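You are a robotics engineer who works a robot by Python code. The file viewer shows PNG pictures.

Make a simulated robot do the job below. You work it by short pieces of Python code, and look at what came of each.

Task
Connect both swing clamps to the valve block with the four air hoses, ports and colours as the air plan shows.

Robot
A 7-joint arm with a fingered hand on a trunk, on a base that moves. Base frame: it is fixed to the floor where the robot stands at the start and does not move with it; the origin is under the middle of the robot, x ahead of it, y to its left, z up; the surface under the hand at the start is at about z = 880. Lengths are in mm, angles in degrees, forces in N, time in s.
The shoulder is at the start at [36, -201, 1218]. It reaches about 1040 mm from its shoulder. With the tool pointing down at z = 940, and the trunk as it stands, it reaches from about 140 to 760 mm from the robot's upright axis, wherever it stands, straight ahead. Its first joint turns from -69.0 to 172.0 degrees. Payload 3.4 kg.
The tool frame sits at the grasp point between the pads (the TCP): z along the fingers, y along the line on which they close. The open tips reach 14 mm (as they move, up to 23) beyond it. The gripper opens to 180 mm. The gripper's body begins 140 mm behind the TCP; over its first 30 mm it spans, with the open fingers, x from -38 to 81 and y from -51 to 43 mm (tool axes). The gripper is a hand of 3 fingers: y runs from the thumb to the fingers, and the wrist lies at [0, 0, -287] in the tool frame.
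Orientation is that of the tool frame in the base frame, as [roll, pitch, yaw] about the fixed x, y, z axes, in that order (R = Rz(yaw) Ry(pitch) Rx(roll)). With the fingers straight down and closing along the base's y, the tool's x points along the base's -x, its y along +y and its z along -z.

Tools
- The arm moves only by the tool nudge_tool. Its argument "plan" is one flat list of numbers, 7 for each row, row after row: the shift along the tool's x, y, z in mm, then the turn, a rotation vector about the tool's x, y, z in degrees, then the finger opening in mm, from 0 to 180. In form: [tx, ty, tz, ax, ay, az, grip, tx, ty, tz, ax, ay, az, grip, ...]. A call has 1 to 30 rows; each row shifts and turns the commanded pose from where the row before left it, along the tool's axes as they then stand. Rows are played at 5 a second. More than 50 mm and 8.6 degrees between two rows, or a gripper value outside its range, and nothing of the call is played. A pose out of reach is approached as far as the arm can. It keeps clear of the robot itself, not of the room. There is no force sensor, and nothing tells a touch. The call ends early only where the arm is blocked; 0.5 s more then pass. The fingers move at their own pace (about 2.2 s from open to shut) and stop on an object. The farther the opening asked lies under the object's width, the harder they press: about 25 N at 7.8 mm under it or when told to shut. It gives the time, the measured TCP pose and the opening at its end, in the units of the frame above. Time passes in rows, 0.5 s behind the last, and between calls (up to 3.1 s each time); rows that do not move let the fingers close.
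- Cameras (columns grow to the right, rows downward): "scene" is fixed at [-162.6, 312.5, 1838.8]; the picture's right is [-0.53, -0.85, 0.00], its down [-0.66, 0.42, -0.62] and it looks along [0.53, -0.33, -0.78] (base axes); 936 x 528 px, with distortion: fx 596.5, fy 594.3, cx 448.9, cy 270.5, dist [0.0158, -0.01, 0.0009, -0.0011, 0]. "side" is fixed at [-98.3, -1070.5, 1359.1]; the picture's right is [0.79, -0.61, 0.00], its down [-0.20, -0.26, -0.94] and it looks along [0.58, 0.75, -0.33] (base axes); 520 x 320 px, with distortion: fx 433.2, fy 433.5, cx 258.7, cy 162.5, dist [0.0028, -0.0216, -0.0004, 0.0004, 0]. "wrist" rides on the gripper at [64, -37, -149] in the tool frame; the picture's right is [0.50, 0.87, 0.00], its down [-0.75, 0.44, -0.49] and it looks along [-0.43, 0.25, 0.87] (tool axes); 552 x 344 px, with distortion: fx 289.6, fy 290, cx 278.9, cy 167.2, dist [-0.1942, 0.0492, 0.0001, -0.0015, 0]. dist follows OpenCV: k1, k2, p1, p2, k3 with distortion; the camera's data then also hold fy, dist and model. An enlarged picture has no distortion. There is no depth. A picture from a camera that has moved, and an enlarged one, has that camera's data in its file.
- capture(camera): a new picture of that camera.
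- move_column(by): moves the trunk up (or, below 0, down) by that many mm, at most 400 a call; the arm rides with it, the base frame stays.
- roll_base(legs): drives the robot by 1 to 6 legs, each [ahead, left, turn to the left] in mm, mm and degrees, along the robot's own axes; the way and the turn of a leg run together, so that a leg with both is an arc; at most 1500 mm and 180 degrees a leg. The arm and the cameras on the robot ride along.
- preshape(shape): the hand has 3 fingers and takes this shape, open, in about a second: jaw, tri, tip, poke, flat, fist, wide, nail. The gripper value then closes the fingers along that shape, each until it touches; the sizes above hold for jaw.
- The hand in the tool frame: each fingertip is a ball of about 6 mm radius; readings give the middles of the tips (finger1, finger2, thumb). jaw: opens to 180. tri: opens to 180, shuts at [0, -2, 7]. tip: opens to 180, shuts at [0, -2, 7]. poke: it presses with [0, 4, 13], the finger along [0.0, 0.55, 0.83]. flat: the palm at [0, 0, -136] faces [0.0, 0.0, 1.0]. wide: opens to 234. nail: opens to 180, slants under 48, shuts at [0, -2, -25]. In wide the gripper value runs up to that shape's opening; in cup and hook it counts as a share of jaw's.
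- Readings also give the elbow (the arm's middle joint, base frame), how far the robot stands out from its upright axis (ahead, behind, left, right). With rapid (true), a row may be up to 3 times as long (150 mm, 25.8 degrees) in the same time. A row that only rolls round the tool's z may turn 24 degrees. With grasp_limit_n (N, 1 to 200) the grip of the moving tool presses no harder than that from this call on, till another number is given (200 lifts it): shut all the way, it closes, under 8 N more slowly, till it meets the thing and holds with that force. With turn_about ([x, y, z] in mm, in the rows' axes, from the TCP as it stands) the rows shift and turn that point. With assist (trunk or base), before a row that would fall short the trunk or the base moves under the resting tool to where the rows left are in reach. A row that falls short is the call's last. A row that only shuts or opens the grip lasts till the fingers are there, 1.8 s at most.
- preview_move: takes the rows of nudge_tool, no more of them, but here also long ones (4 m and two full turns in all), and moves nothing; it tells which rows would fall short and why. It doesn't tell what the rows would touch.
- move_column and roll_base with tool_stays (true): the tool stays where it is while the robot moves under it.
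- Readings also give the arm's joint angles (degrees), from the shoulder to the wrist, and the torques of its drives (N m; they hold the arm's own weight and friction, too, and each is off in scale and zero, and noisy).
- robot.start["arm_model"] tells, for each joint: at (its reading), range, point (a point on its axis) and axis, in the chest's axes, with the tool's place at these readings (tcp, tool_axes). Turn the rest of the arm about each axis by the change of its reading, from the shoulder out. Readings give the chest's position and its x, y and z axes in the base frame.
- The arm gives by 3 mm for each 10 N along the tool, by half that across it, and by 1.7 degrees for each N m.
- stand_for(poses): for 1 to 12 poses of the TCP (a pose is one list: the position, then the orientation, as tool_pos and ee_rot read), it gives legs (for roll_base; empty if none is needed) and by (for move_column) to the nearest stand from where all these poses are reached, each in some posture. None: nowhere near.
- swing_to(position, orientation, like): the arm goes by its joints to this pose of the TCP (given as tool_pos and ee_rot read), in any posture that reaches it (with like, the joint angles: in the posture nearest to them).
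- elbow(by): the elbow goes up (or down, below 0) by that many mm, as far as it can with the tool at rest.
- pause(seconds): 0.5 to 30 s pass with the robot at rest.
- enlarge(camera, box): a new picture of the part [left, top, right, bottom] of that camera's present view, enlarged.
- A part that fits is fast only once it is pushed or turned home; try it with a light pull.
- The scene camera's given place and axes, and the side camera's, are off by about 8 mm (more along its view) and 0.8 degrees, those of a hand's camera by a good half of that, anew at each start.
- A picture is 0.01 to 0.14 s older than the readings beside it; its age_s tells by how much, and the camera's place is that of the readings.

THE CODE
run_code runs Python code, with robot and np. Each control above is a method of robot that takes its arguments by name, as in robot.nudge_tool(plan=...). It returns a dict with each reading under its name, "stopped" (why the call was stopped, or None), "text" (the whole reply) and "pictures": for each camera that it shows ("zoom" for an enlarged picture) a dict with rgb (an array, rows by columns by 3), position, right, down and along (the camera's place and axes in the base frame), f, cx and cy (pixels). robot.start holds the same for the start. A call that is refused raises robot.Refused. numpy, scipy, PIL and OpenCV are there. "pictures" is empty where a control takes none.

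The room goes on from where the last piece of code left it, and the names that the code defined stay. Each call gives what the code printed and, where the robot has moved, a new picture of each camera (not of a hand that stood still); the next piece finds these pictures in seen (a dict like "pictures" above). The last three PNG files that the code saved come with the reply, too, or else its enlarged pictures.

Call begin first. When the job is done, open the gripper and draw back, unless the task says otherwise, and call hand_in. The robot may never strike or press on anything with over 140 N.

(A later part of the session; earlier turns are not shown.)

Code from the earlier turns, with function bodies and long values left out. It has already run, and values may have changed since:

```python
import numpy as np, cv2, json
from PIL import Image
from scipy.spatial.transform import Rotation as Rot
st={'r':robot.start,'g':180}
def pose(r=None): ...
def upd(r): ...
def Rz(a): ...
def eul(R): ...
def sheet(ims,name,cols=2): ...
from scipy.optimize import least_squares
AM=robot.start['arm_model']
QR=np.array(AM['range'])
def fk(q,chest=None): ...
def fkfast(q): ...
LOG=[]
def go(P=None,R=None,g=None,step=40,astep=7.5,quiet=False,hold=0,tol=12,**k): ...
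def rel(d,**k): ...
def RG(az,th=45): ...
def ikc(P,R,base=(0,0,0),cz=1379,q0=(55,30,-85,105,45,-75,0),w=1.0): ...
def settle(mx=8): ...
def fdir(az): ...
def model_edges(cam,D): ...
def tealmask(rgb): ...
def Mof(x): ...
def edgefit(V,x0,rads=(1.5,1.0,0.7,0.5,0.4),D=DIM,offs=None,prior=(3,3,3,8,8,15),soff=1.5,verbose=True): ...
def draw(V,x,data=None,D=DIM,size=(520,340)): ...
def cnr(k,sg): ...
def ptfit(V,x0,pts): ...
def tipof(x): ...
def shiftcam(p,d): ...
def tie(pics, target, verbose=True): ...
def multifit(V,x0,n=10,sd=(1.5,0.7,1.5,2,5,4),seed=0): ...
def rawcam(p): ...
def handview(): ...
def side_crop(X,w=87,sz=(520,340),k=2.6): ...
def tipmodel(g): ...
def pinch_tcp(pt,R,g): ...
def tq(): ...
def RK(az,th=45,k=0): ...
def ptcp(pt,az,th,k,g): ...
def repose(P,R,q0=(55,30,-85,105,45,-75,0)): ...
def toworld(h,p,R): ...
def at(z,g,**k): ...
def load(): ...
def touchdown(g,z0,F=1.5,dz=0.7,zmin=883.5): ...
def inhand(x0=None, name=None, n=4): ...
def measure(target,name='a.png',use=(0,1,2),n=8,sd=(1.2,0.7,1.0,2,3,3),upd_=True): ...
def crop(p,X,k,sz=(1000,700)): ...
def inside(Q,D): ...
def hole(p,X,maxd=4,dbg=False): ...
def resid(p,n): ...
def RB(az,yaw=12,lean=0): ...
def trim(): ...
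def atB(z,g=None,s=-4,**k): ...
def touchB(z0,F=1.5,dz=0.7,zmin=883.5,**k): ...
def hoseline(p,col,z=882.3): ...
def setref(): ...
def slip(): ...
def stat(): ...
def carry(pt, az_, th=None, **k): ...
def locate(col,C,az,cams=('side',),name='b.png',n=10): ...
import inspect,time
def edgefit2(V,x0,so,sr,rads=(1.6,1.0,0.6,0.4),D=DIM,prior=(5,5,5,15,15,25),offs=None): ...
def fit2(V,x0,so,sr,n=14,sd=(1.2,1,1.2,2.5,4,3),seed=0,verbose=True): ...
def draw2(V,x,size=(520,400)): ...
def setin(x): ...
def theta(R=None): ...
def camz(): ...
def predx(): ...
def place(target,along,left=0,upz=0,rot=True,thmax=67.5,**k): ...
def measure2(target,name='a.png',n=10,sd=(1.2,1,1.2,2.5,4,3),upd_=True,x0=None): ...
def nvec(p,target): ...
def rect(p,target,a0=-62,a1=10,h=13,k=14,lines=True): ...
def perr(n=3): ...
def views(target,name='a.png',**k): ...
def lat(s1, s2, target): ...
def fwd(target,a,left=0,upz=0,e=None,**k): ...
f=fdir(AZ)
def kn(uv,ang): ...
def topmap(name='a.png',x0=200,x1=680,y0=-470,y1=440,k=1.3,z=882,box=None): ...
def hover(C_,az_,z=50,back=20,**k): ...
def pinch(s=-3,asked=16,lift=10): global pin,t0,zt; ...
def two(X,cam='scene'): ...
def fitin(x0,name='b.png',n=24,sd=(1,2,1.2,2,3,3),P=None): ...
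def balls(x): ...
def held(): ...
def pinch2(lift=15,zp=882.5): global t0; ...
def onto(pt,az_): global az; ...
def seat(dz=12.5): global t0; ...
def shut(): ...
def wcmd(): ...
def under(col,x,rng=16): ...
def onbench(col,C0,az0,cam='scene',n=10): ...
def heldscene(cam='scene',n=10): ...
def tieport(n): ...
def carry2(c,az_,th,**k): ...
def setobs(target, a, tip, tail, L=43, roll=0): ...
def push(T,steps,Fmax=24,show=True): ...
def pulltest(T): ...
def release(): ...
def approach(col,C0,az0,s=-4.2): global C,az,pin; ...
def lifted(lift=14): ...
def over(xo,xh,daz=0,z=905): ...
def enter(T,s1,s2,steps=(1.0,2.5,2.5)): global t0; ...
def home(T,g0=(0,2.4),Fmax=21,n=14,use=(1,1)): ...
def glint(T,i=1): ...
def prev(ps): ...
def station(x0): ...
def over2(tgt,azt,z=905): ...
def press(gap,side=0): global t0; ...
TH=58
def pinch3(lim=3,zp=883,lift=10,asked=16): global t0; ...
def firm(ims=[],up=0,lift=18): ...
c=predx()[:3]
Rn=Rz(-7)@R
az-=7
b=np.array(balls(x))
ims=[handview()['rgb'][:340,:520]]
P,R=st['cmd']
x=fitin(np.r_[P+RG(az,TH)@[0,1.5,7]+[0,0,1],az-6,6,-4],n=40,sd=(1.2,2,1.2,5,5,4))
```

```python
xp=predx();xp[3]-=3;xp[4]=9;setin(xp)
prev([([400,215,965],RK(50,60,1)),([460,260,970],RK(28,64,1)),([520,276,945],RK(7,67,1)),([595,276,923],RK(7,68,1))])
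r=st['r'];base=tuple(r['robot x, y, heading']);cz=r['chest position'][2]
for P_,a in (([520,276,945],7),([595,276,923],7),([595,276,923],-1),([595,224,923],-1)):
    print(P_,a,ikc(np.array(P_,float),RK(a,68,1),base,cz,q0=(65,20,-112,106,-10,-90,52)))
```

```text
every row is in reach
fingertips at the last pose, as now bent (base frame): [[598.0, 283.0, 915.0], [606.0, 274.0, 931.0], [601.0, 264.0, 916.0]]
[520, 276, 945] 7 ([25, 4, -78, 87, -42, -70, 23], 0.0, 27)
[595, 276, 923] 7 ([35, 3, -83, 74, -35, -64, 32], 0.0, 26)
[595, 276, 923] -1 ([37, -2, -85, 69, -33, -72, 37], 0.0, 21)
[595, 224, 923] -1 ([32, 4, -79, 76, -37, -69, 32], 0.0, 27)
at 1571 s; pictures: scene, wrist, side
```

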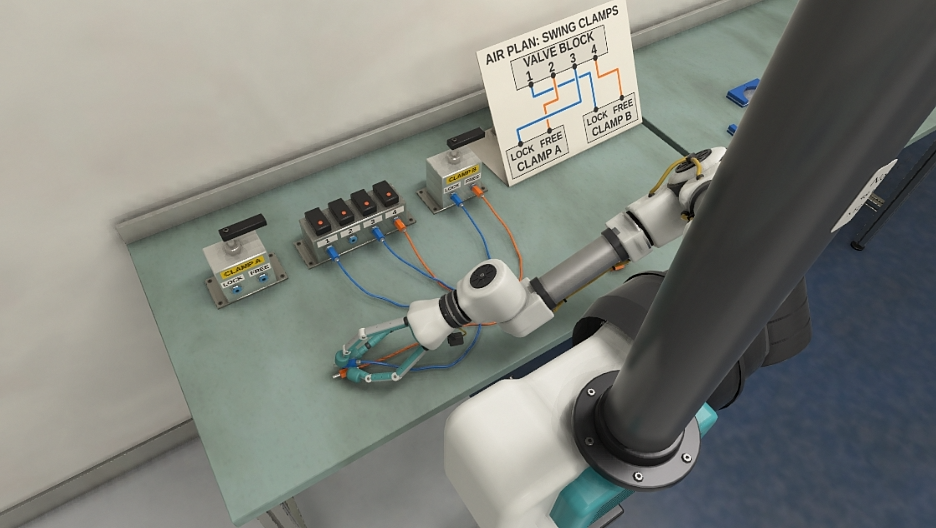

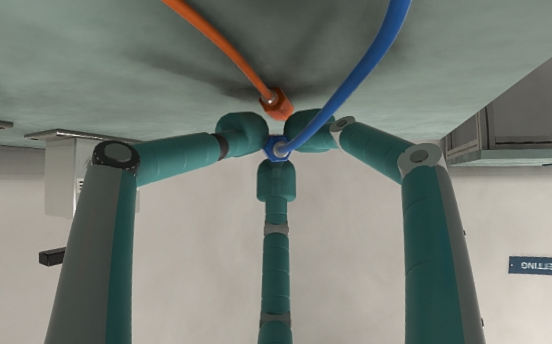

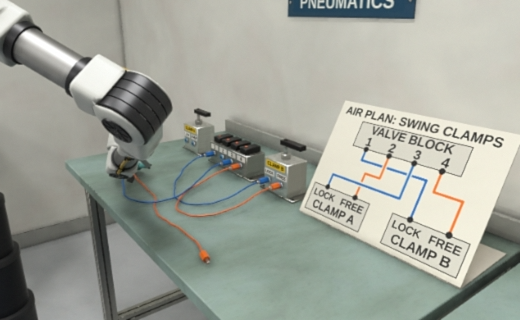

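```python
for c,a,th in (([365,180,950],66,60),([405,220,975],50,62),([460,258,975],28,64),([510,274,955],10,66)):
    carry2(c,a,th);print(st['r']['elbow'])
T='AL';place(T,-55,upz=20,step=8,thmax=68);settle();print(held(),theta(),camz(),st['r']['elbow'])
x=fitin(predx(),n=40,sd=(1,1.5,1.2,5,4,4));print(balls(x))
topmap('c.png',box=[180,160,700,500]);sheet(two(predx()[:3])+[side_crop(predx()[:3])],'a.png')
```

```text
[365 180 950] 66 ([11.4, 11.4, 11.6], 15.6) [56.0, 51.0, -110.0, 119.0, -25.0, -16.0, 17.0] 963
[173.7, -379.3, 1218.9]
[405 220 975] 50 ([11.0, 11.4, 11.6], 15.5) [52.0, 41.0, -107.0, 122.0, -24.0, -41.0, 22.0] 982
[200.3, -330.3, 1180.7]
[460 258 975] 28 ([11.0, 11.2, 11.6], 15.4) [46.0, 24.0, -101.0, 113.0, -25.0, -68.0, 28.0] 976
[220.1, -223.9, 1113.7]
[510 274 955] 10 ([11.0, 11.0, 12.4], 15.9) [42.0, 10.0, -97.0, 96.0, -27.0, -80.0, 34.0] 950
[214.7, -132.1, 1084.7]
at [526.2 274.3 941.3] err [ 3.2 -2.6 -0.5] [-0.  -0.  -0.1] q [ 41.   6. -96.  88. -28. -80.  37.] gap 15.9
  rest 1 [526.3 274.  941.4] err [ 3.3 -2.9 -0.4] [-0.  -0.  -0.1] tq [16.59, -6.15, 6.56, 6.31, -1.06, -0.02, 0.0]
([11.1, 11.5, 12.4], 15.1) 67.06030143832405 931.6413830592459 [210.7, -111.2, 1082.6]
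  76 [529.7, 277.3, 940.5, 7.3, 3.9, -2.8]
  76 [529.1, 277.6, 939.7, 4.8, -0.8, -4.6]
  66 [529.6, 277.4, 940.3, 3.9, -2.5, -2.2]
[[-1.8, 9.8, -7.3], [2.3, -1.7, 9.7], [-3.3, -10.1, -7.1]]
at 1587 s; pictures: scene, wrist, side, b.png, c.png, a.png
```

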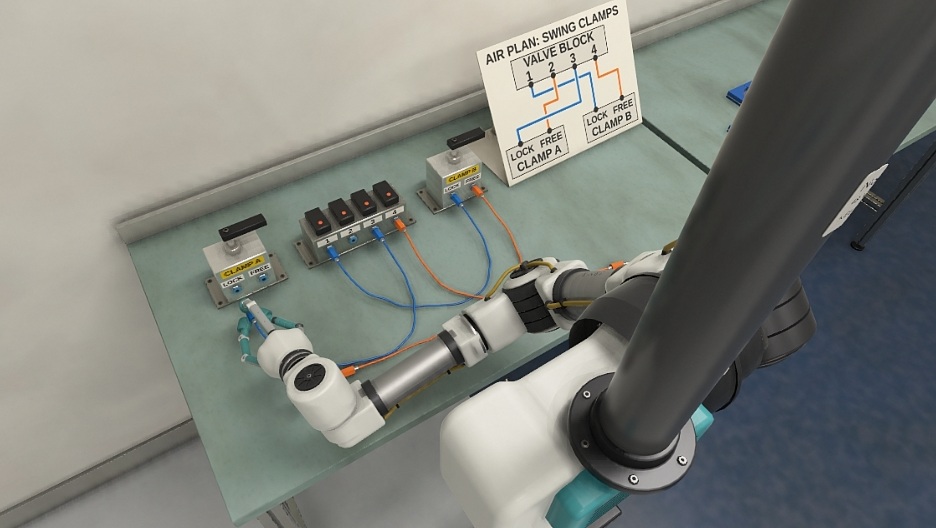

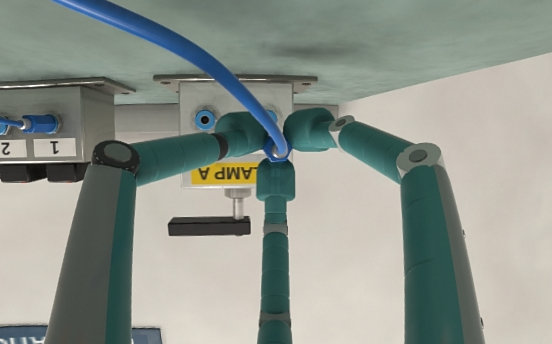

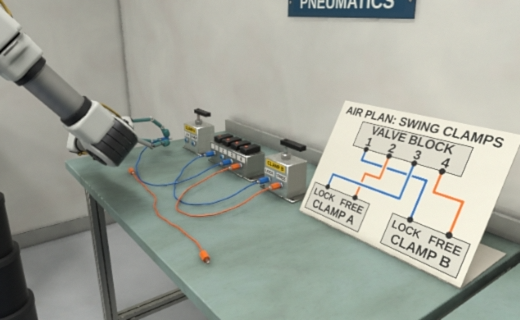

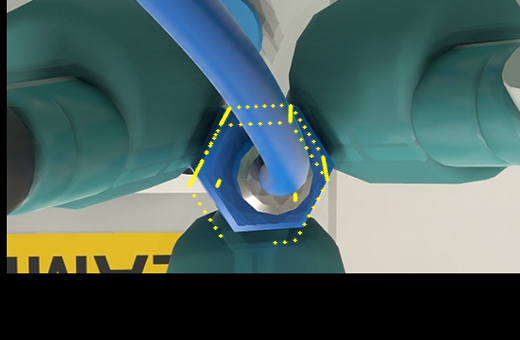

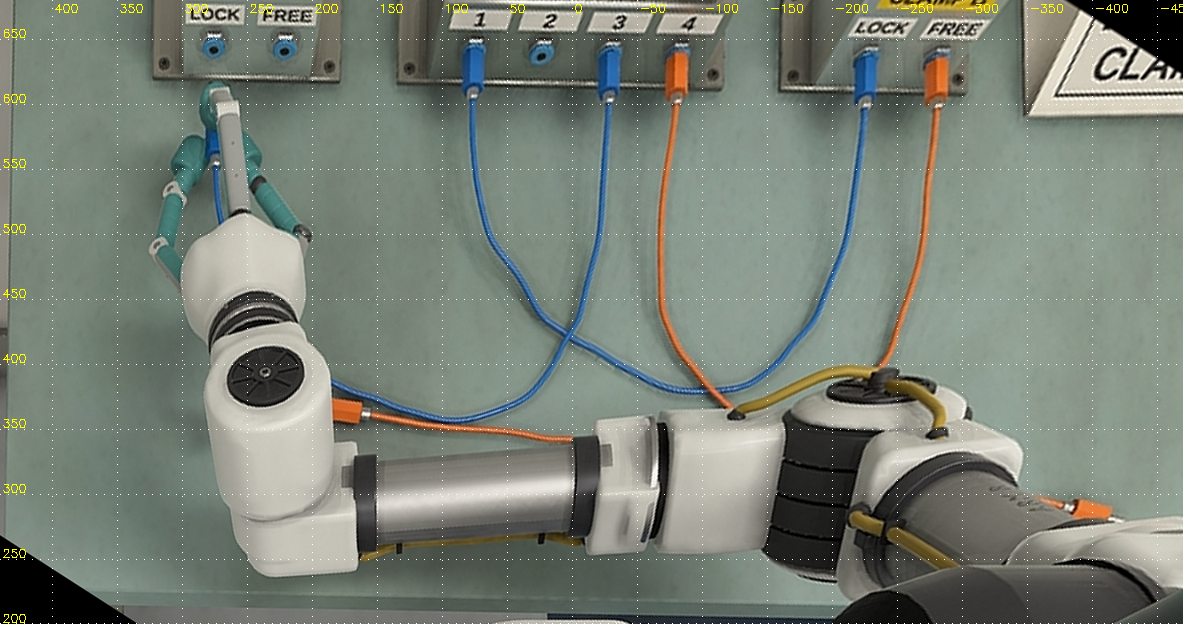

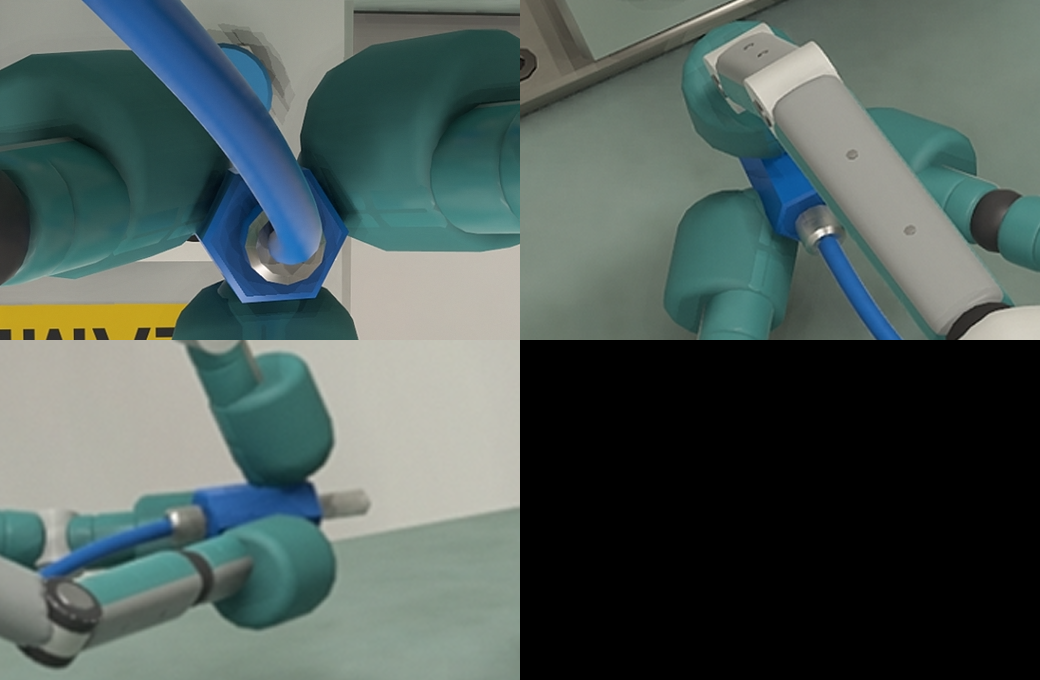

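```python
t0=tq()
place(T,-25,step=6,quiet=True,thmax=68);place(T,-12,step=3,quiet=True,rot=False,hold=2);settle()
views(T);print(theta(),camz(),load(),glint(T,0),glint(T,1),st['r']['elbow'])
```

```text
rest 1 [568.4 273.9 921.8] err [ 2.4 -2.3 -0. ] [-0.  -0.  -0.1] tq [18.23, -5.93, 6.91, 5.68, -1.02, -0.02, 0.0]
67.06030143832405 911.6413830592459 [-2.9 -0.5  0.5] (-55.0, -3.6) (-54.2, -0.1) [221.4, -102.6, 1088.0]
at 1595 s; pictures: scene, wrist, side, a.png
```

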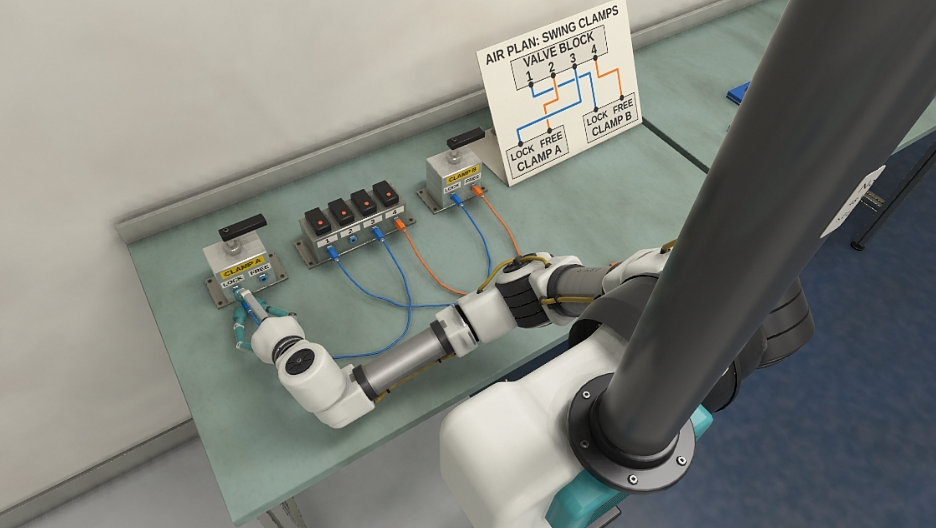

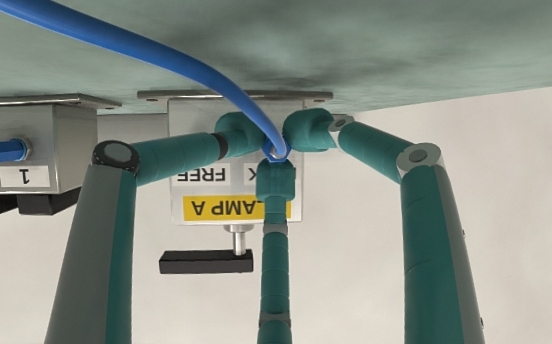

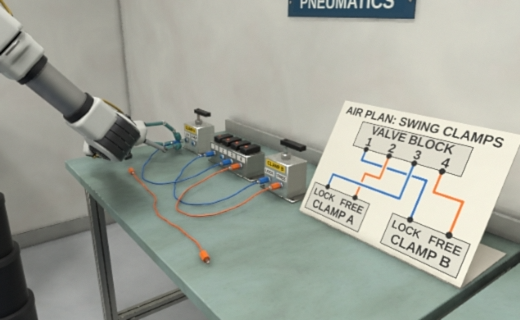

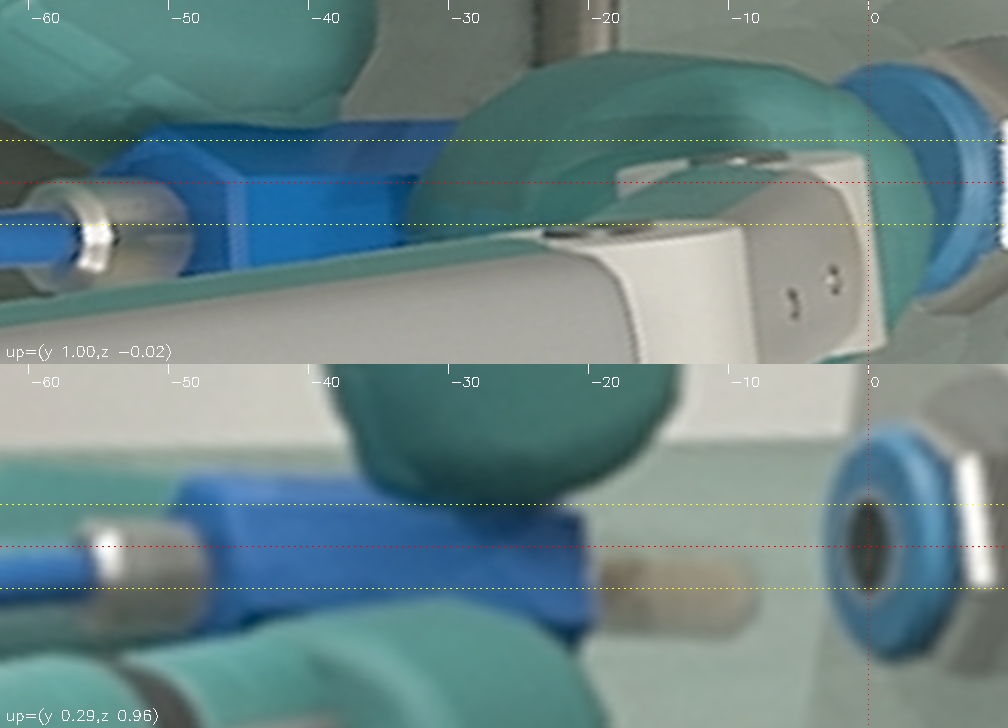

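```python
setobs(T,-10.5,(-3.35,-3.65),(-3.8,-2.3))
place(T,-9,step=3,thmax=69,quiet=True,hold=2);place(T,-4,step=1.5,rot=False,quiet=True,hold=3);settle()
views(T);print(theta(),camz(),glint(T,0),glint(T,1))
```

```text
tip [-10.5  -3.4  -2.8] yaw err 0.6 nose down 2.1
  rest 1 [573.1 276.9 923.9] err [ 0.7 -2.9  0.4] [-0.1 -0.1 -0.2] tq [18.35, -6.37, 6.8, 5.54, -0.96, -0.08, -0.01]
69.00074422091205 907.6269534953591 (-47.0, 0.1) (-49.3, 3.2)
at 1601 s; pictures: scene, wrist, side, a.png
```

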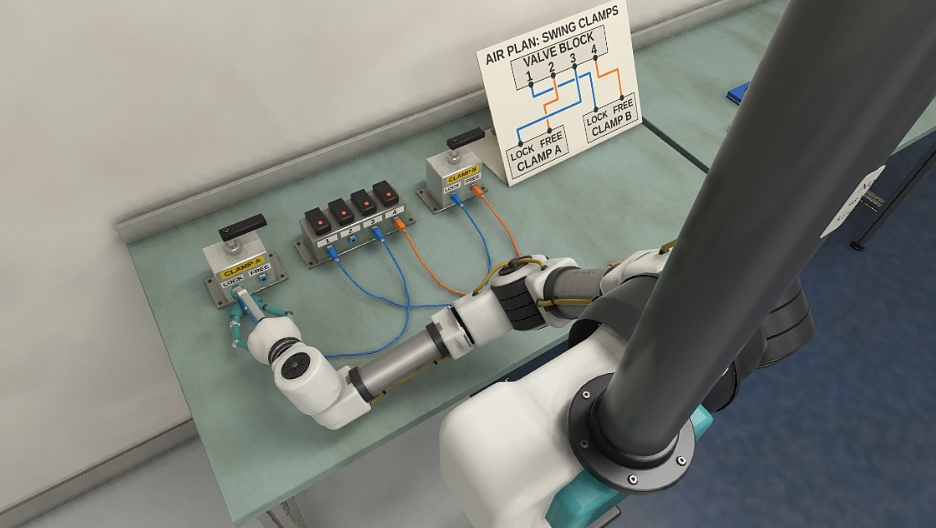

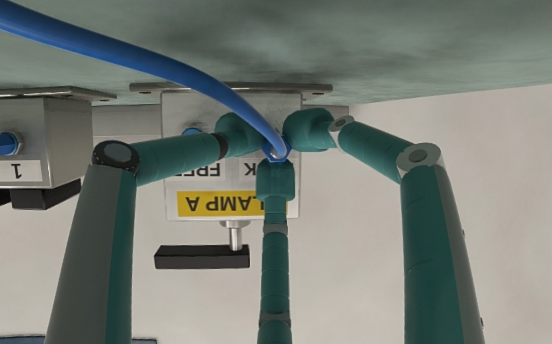

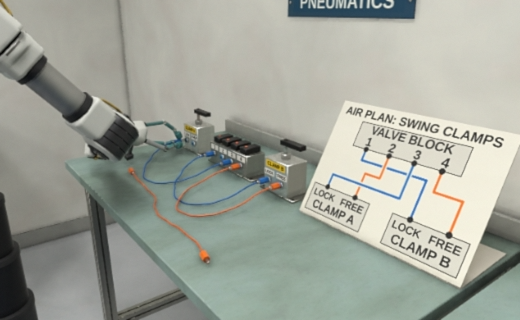

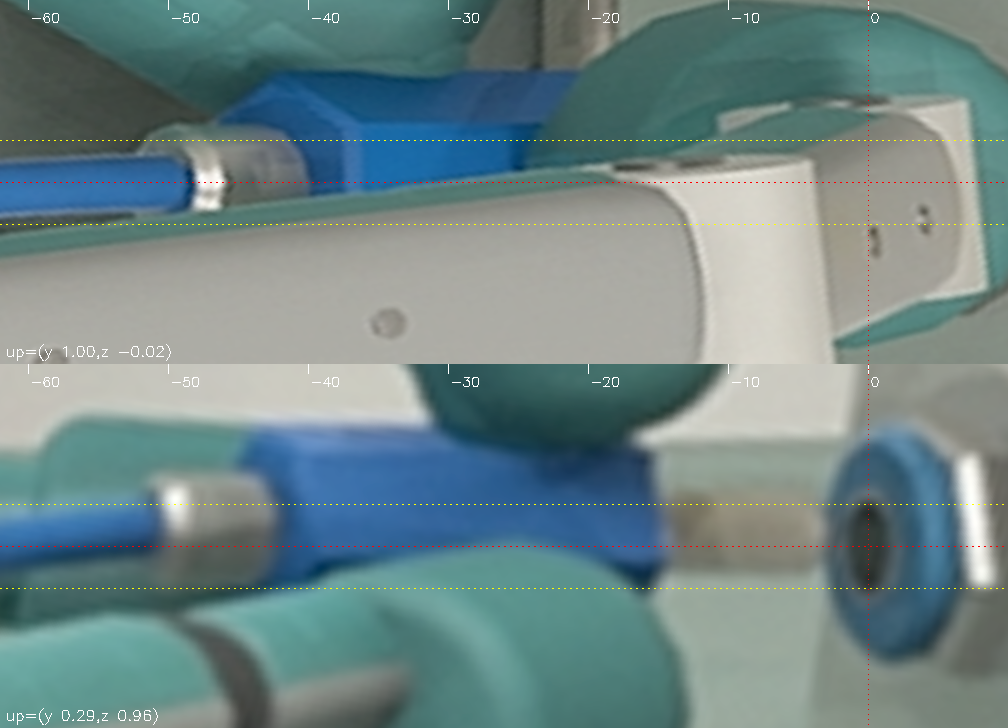

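```python
enter(T,0.1,-0.9,steps=(2,2.5,2.5))
a,b=glint(T,0),glint(T,1)
if b[0]>-43.2 and abs(a[1])<2 and abs(b[1]-2.2)<2.3:
    Image.open('a.png').save('b.png');home(T,g0=(0,2.4))
```

```text
(-46.2, 0.5) (-47.9, 2.1)
[ 0.5  0.2 -0.2] ([10.7, 11.1, 11.7], 15.0) (-44.7, 0.7) (-45.9, 1.3)
[-0.7 -0.7 -0.4] ([10.7, 11.1, 11.7], 14.6) (-41.4, 1.6) (-43.8, 2.7)
at 1605 s; pictures: scene, wrist, side, a.png
```

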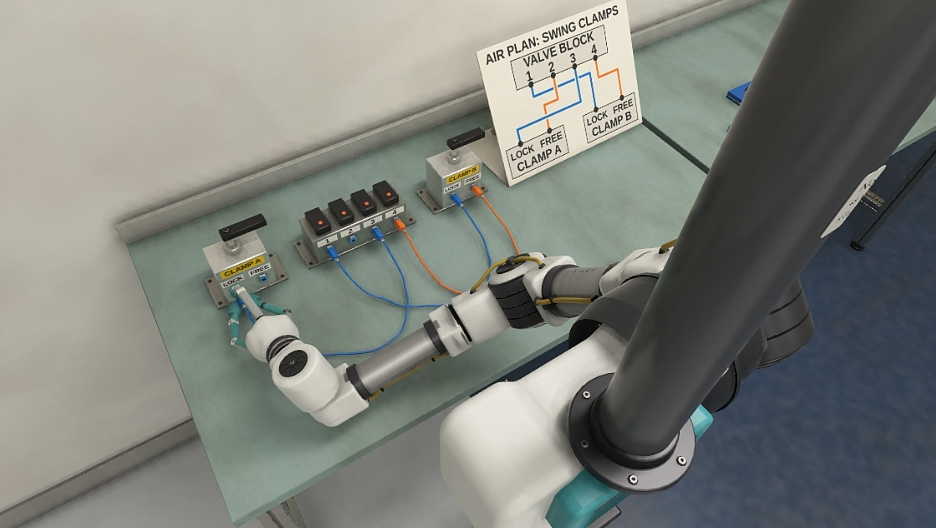

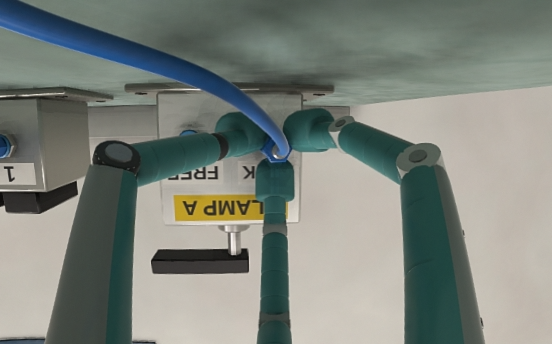

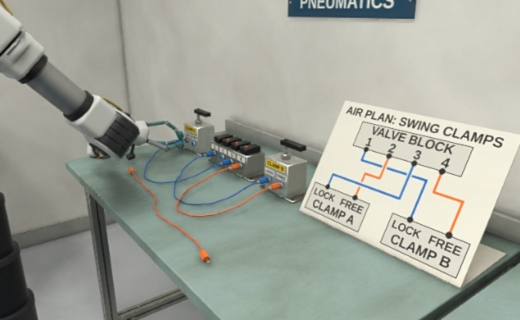

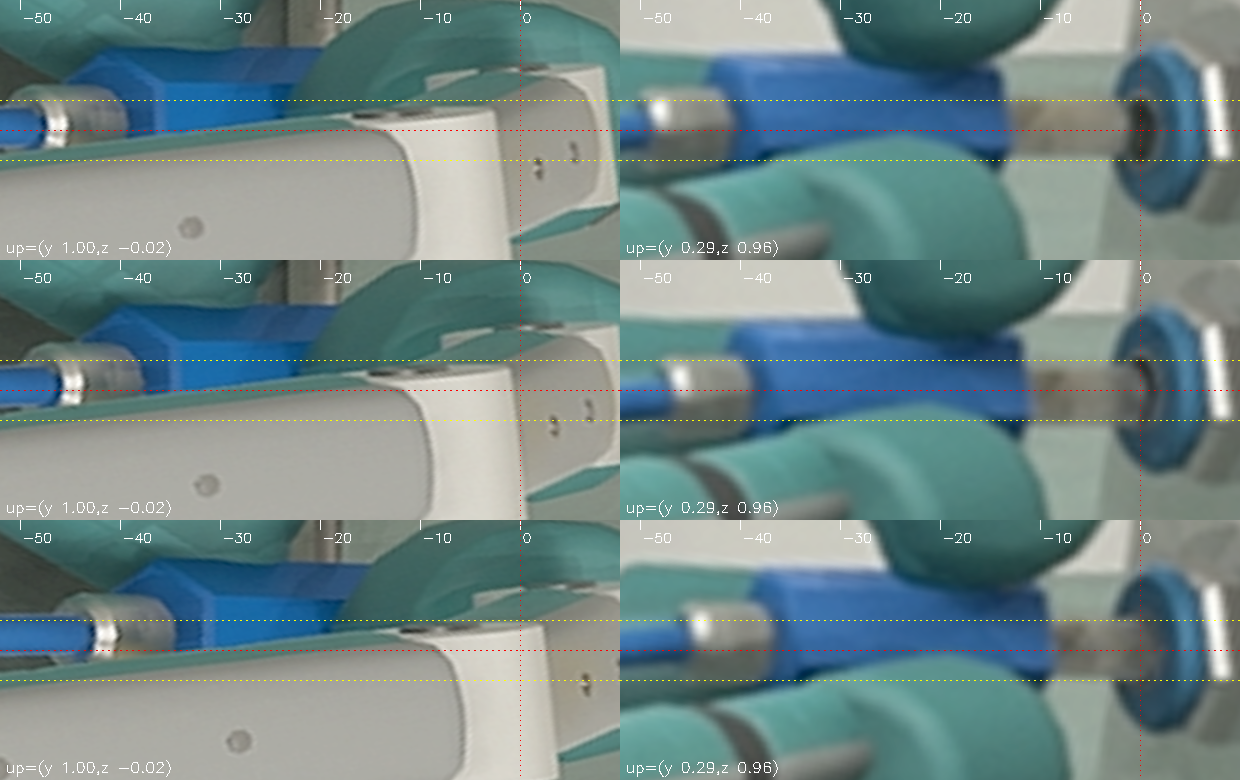

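```python
rel(lat(-0.7,0,T)+2*f,hold=3,quiet=True);views(T,None);a,b=glint(T,0),glint(T,1);print(load(),a,b)
if b[0]>-42.8 and abs(a[1])<2 and abs(b[1]-2.2)<2.3: home(T,g0=(0,2.4))
else: views(T)
```

```text
[-2.7 -0.6  0.1] (-39.7, 1.7) (-42.7, 3.3)
0 [-0.  -0.6 -0.3] [-4.2 -0.3  1.5] 15.8 (-38.4, 1.0) (-41.7, 4.1)
1 [-0.  -0.4 -0.5] [-4.7  0.4  2.6] 15.9 (-36.1, 0.4) (-38.9, 3.6)
2 [-0.  -0.1 -0.4] [-4.5  0.2  2.6] 16.5 (-35.4, 0.4) (-38.3, 3.7)
3 [-0.  -0.1 -0.4] [-7.9  0.2  4.1] 16.5 (-35.3, 0.3) (-37.8, 3.1)
4 [-0.  -0.1 -0.2] [-9.6 -1.1  4.7] 16.3 (-34.7, 1.3) (-37.4, 3.3)
5 [-0.  -0.5 -0.2] [-12.3  -0.8   5.1] 16.3 (-34.1, 0.5) (-36.4, 2.9)
6 [-0.  -0.2 -0.1] [-14.6  -1.    3.7] 16.6 (-33.2, 0.5) (-35.8, 3.3)
7 [-0.  -0.2 -0.3] [-11.6  -0.4   5.5] 16.6 (-29.9, 0.2) (-31.9, 2.7)
8 [-0.  -0.1 -0.1] [-13.4  -0.3   5.4] 16.2 (-29.6, 0.1) (-31.6, 2.6)
9 [-0.  -0.  -0.1] [-16.3  -1.3   5.5] 16.8 (-29.7, 0.3) (-31.7, 2.6)
10 [-0.  -0.1 -0. ] [-21.3  -2.    5.4] 17.9 (-29.7, 0.1) (-31.6, 2.5)
at 1621 s; pictures: scene, wrist, side, a.png
```

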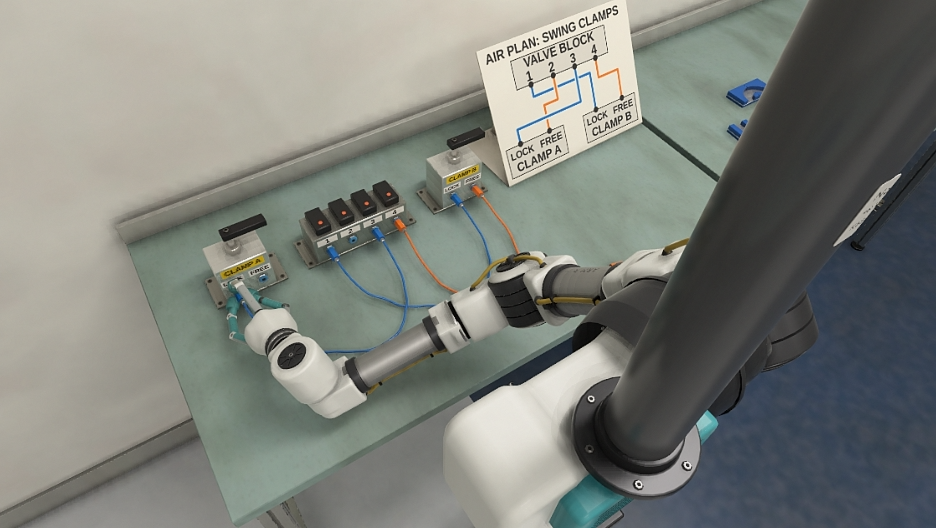

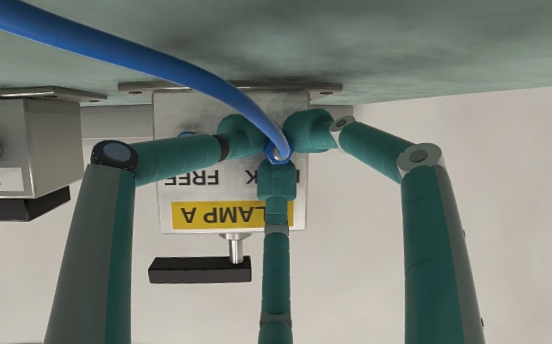

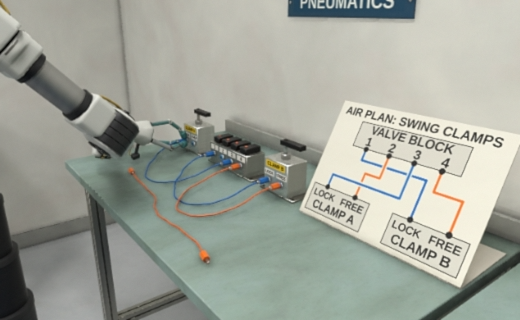

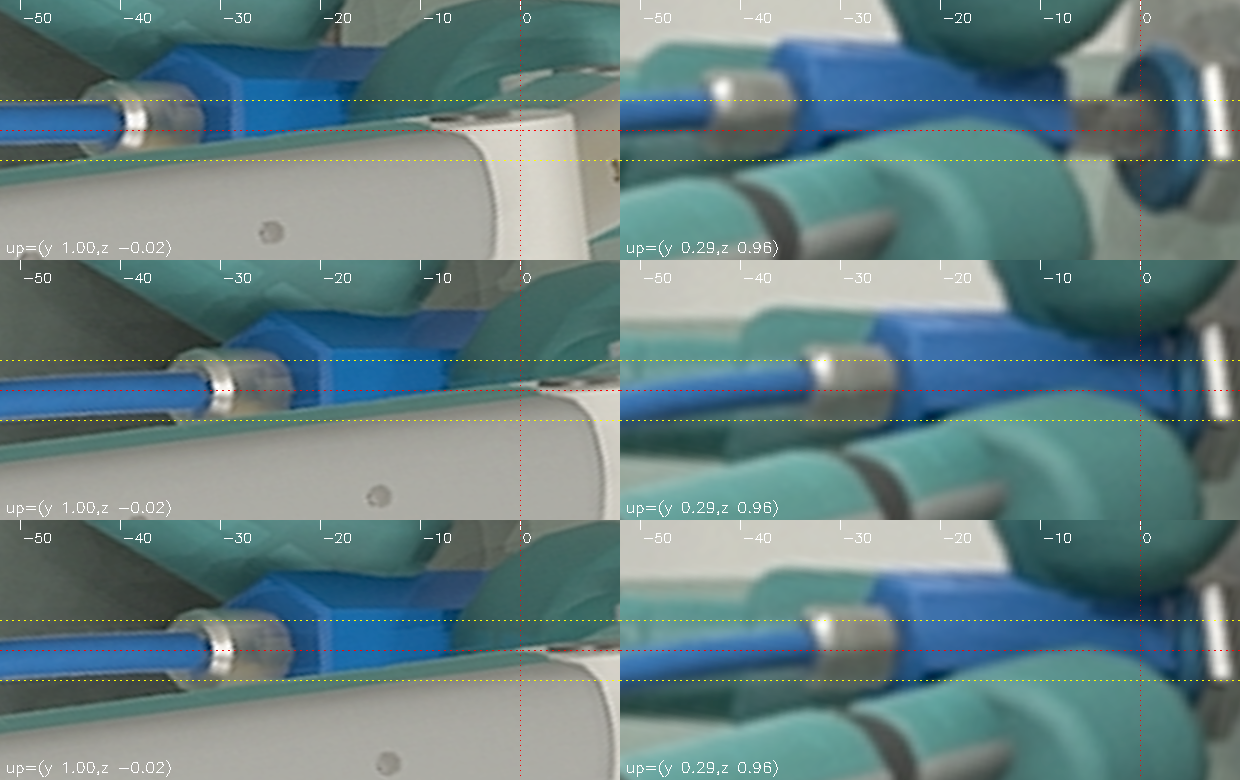

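```python
g=pulltest(T)
if g>-33:
    release();print(st['r']['elbow'])
    go([450,220,1030],RK(45,48,1),30);print(st['r']['elbow']);views(T)
    r=upd(robot.elbow(by=120));print(r['elbow'],r['joint angles'],r['stopped'],pose()[0]-st['cmd'][0])
    go([430,-200,1060],RK(-10,45,1),30);print(st['r']['elbow'])
    topmap('b.png',box=[180,160,700,500])
```

```text
pull [6.5 3.7 1.1] (-29.3, -0.6) (-31.3, 3.0)
[2.8 3.  1.1]
[ 0.7  0.5 -0.2]
[-1.  -0.1  0.2]
at [ 540.1  274.5 1011.3] err [ 1.7 -2.9 -0.3] [-0.3 -0.1 -0.2] q [ 45.   6. -94.  95. -25. -85.  32.] gap 30.9
[234.6, -110.5, 1099.7]
at [ 452.4  218.9 1031. ] err [ 2.4 -1.1  1. ] [-0.3 -0.4 -0.2] q [ 60.  34. -94. 128.  16. -61.   1.] gap 30.9
[246.8, -286.9, 1200.8]
[301.1, -280.2, 1330.1] [85.0, 32.0, -121.3, 127.3, 10.1, -50.6, 27.3] None [-0.4 -2.8  1. ]
at [ 430.3 -201.1 1058.8] err [ 0.3 -1.1 -1.2] [-0.2  0.   0.1] q [  1.  -2.   1. 143.  -8. -99. -56.] gap 30.9
[2.4, -82.3, 992.0]
at 1646 s; pictures: scene, wrist, side, a.png, b.png
```

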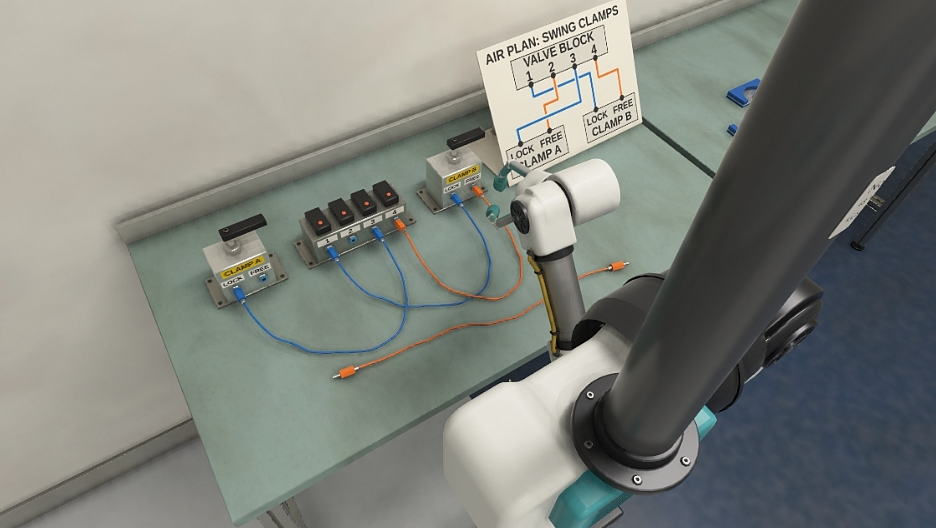

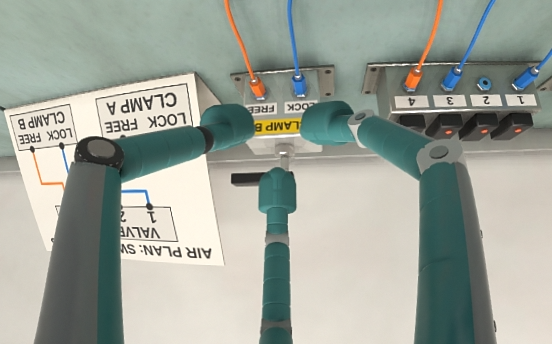

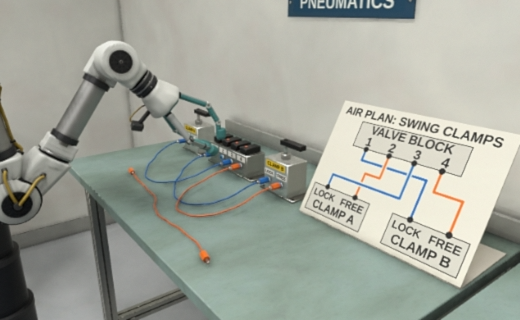

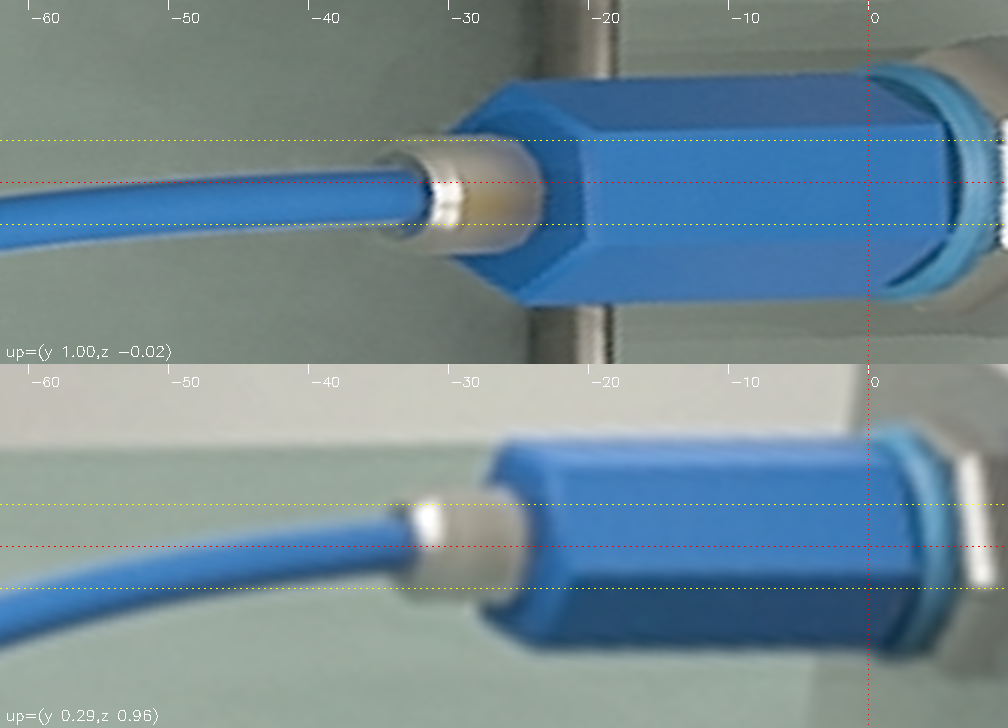

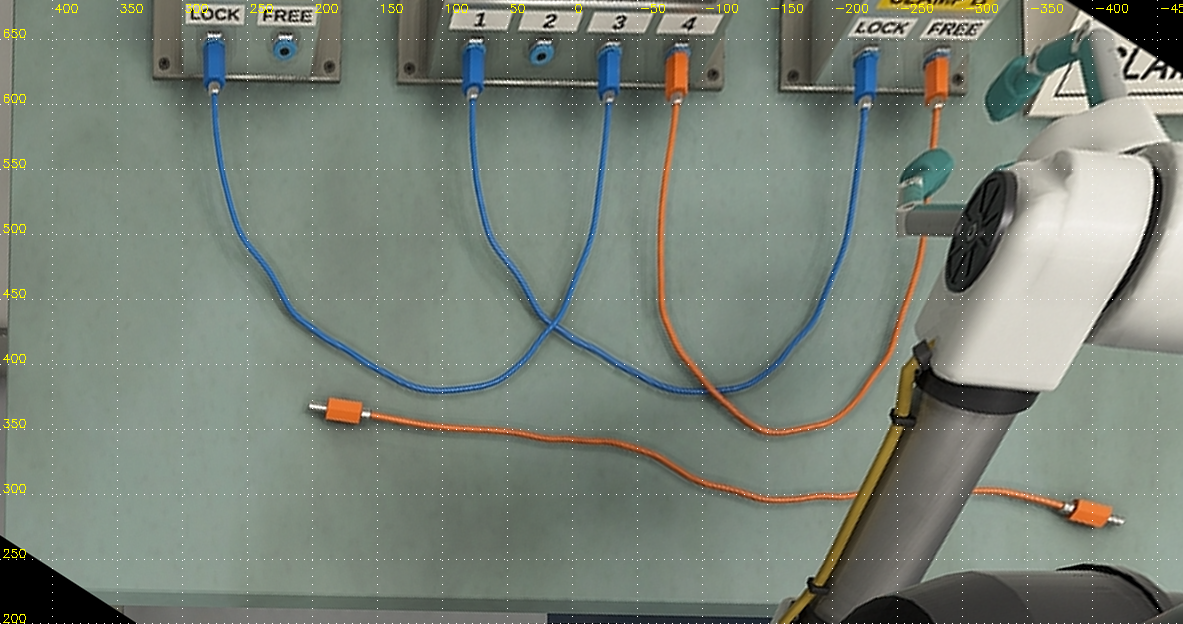

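```python
r=upd(robot.elbow(by=330));print(r['elbow'],r['joint angles'],r['stopped'],pose()[0]-st['cmd'][0])
if r['elbow'][2]>1200:
    go([430,-50,1030],RK(30,45,1),30);print(st['r']['elbow'])
    go([370,140,990],RK(80,45,1),30);print(st['r']['elbow'])
```

```text
[13.3, -44.7, 993.9] [3.1, -8.3, 3.9, 142.6, -10.8, -99.1, -63.5] None [-1.5 -1.3 -1.4]
at 1647 s; pictures: scene, wrist, side
```

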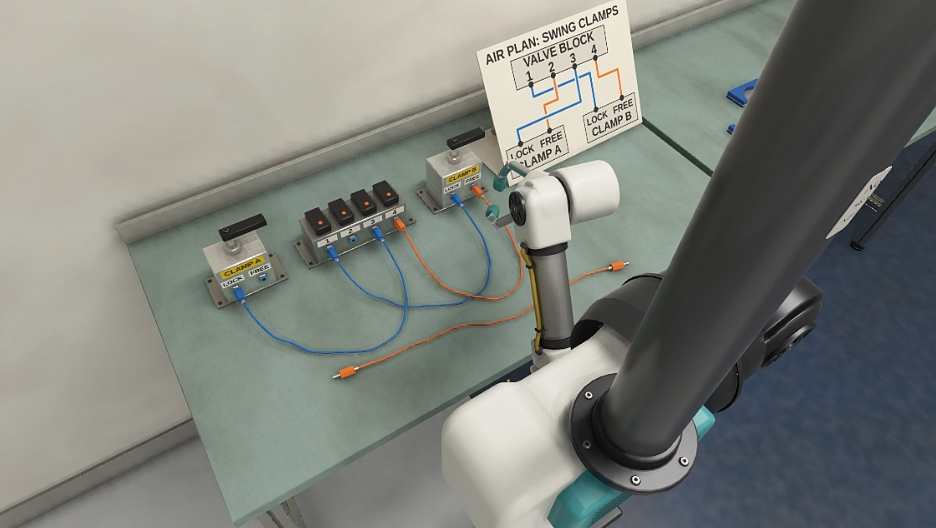

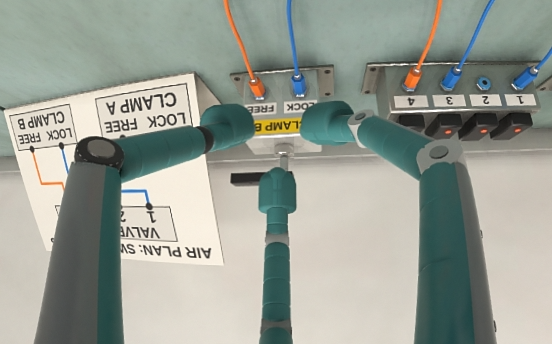

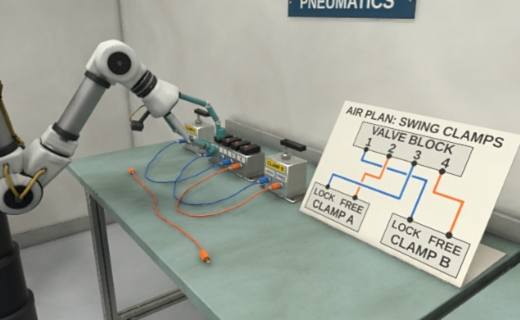

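```python
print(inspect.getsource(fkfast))
r=st['r'];base=tuple(r['robot x, y, heading']);cz=r['chest position'][2];qa=np.array(r['joint angles']);print(base,r['chest position'])
Pt,Rt=np.array([410,-20,1100.]),RK(35,45,1)
def ikn(P,R,q0,w=0.02):
    Rb=Rz(base[2]);Pc=Rb.T@(np.array(P,float)-[base[0],base[1],0])-[4,-5,cz];Rc=Rb.T@R;q0=np.array(q0,float)
    def res(q):
        p,M,_=fkfast(q);return np.r_[p-Pc,Rot.from_matrix(M@Rc.T).as_rotvec()*300,(q-q0)*w]
    return least_squares(res,q0,bounds=(QR[:,0]+3,QR[:,1]-3)).x
qb=ikn(Pt,Rt,(85,60,-120,135,5,-50,25));print(qb.round())
for s in np.linspace(0,1,11):
    p,M,J=fkfast(qa+(qb-qa)*s);off=np.array([base[0]+4,base[1]-5,cz])
    print(round(s,1),(p+off).round(),(np.array(J)[[3,5]]+off).round().tolist())
```

```text
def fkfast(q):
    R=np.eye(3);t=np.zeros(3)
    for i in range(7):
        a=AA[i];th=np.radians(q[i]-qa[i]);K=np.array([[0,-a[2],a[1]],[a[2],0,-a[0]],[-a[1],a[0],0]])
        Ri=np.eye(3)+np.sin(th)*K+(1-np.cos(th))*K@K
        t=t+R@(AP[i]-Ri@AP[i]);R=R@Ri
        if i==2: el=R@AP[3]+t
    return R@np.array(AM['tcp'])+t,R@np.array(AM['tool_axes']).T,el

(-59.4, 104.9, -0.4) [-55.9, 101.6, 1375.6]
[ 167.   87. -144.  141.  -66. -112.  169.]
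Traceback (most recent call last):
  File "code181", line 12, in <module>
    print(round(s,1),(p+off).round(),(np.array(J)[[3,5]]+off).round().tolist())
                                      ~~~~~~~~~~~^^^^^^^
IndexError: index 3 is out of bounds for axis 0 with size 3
at 1647 s; pictures: none, as the robot has not moved
```

```python
qa=np.array(AM['at'],float);qn=np.array(r['joint angles']);off=np.array([base[0]+4,base[1]-5,cz])
print(Rz(base[2])@(fkfast(qn)[0]+[4,-5,0])+[base[0],base[1],cz],pose()[0],fk(qn)[0],fkfast(qn)[0])
qb=ikn(Pt,Rt,(85,60,-120,135,5,-50,25));print(qb.round())
for s in np.linspace(0,1,11):
    p,M,el=fkfast(qn+(qb-qn)*s);print(round(s,1),(p+off).round(),(el+off).round(),(p+off-287*M[:,2]).round())
```

```text
[ 426.3 -201.3 1065.3] [ 428.5 -201.3 1058.6] [ 426.3 -196.5 1063. ] [ 483.8 -297.8 -310.3]
[ 110.   69. -144.  141.   14.  -33.   15.]
0.0 [ 428. -198. 1065.] [ 15. -43. 998.] [ 227. -161. 1267.]
0.1 [ 515. -107. 1205.] [  85.  -87. 1011.] [ 257. -108. 1329.]
0.2 [ 537.    4. 1319.] [ 148. -131. 1041.] [ 262.  -53. 1376.]
0.3 [ 516.  111. 1381.] [ 200. -176. 1084.] [ 254.   -4. 1399.]
0.4 [ 480.  194. 1386.] [ 237. -221. 1137.] [ 244.   31. 1398.]
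0.5 [ 452.  239. 1346.] [ 258. -265. 1197.] [ 242.   47. 1381.]
0.6 [ 441.  240. 1282.] [ 260. -309. 1257.] [ 248.   41. 1356.]
0.7 [ 444.  201. 1215.] [ 245. -350. 1313.] [ 261.   13. 1331.]
0.8 [ 451.  133. 1158.] [ 213. -388. 1360.] [ 273.  -33. 1311.]
0.9 [ 450.   55. 1114.] [ 168. -421. 1392.] [ 279.  -89. 1295.]
1.0 [ 438.  -16. 1082.] [ 115. -448. 1407.] [ 274. -146. 1279.]
at 1647 s; pictures: none, as the robot has not moved
```

```python
Pt,Rt=np.array([430,-20,1110.]),RK(35,45,1)
qb=ikn(Pt,Rt,(80,50,-115,135,10,-50,20),w=0.1);print(qb.round())
r=upd(robot.swing_to(position=[float(a) for a in Pt],orientation=eul(Rt),like=[float(a) for a in qb]));st['cmd']=(Pt,Rt);LOG.clear()
print(r['joint angles'],r['elbow'],r['stopped']);settle()
if r['elbow'][2]>1200:
    go([380,130,1000],RK(80,45,1),30);print(st['r']['elbow'])
```

```text
[ 114.   67. -144.  141.   22.  -34.   12.]
[36.1, 64.8, -36.1, 132.2, -119.6, 62.9, 141.8] [87.6, -437.0, 1247.8] None
  rest 1 [ 430.2  -20.5 1110.5] err [ 0.2 -0.5  0.5] [ 0.3 -0.2  0.2] tq [13.02, 9.99, 7.96, 2.09, 0.57, -0.42, 0.0]
at [ 379.2  130.4 1000.1] err [-0.8  0.4  0.1] [0.2 0.2 0.1] q [  36.   46.  -52.  111. -100.   58.   84.] gap 30.9
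[139.3, -355.9, 1155.7]
at 1657 s; pictures: scene, wrist, side
```

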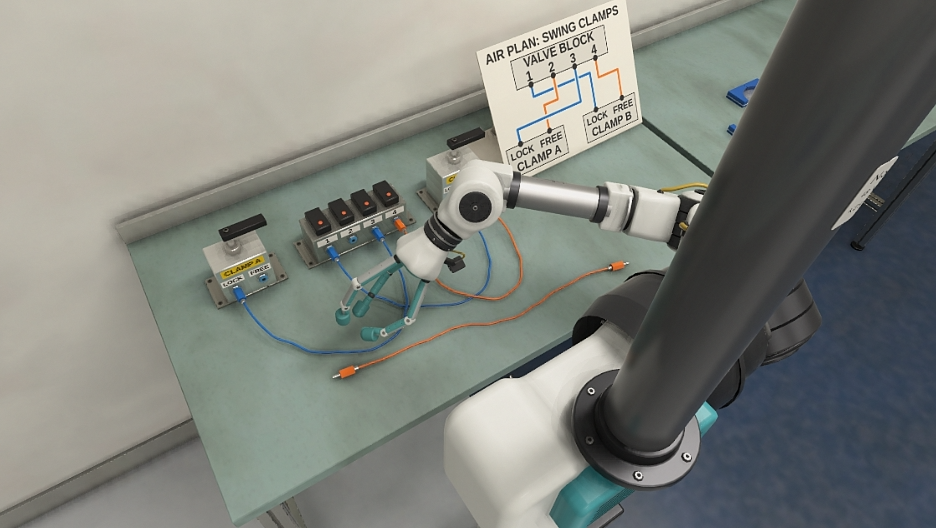

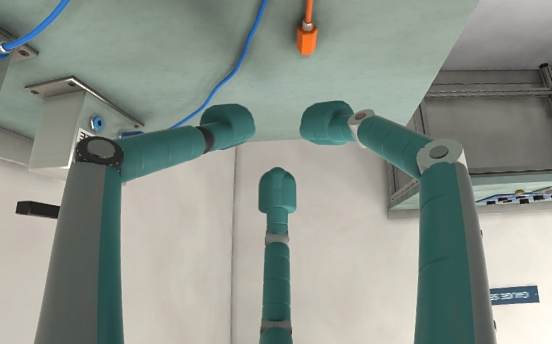

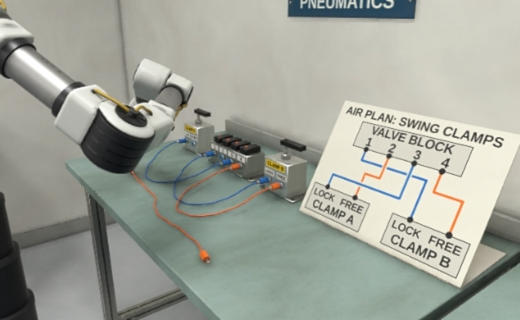

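```python
go([390,130,1060],RK(80,45,1),30)
r=st['r'];qn=np.array(r['joint angles']);cz=r['chest position'][2];off=np.array([base[0]+4,base[1]-5,cz])
Pt,Rt=np.array([400,150,1070.]),RK(70,45,1)
for q0 in ((88,40,-130,125,5,-20,0),(60,45,-100,125,-10,-30,0)):
    qb=ikn(Pt,Rt,q0,w=0.1);print(qb.round())
    for s in np.linspace(0,1,6):
        p,M,el=fkfast(qn+(qb-qn)*s);print(round(s,1),(p+off).round(),(el+off).round())
```

```text
at [ 388.6  127.8 1058.6] err [-1.4 -2.2 -1.4] [-0.1  0.3  0.1] q [ 42.  46. -49. 114. -97.  64.  90.] gap 30.9
[ 111.   43. -142.  132.   22.  -15.    5.]
0.0 [ 387.  134. 1062.] [ 169. -357. 1176.]
0.2 [ 297.  224. 1152.] [ 210. -350. 1220.]
0.4 [ 253.  266. 1217.] [ 239. -345. 1272.]
0.6 [ 272.  283. 1227.] [ 255. -343. 1330.]
0.8 [ 335.  260. 1169.] [ 258. -342. 1391.]
1.0 [ 400.  153. 1070.] [ 246. -344. 1452.]
[ 101.   49. -128.  135.   41.  -24.  -17.]
0.0 [ 387.  134. 1062.] [ 169. -357. 1176.]
0.2 [ 302.  223. 1178.] [ 201. -356. 1216.]
0.4 [ 278.  261. 1266.] [ 224. -356. 1260.]
0.6 [ 320.  276. 1282.] [ 237. -358. 1307.]
0.8 [ 382.  252. 1203.] [ 241. -362. 1355.]
1.0 [ 400.  153. 1070.] [ 235. -367. 1404.]
at 1658 s; pictures: scene, wrist, side
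```

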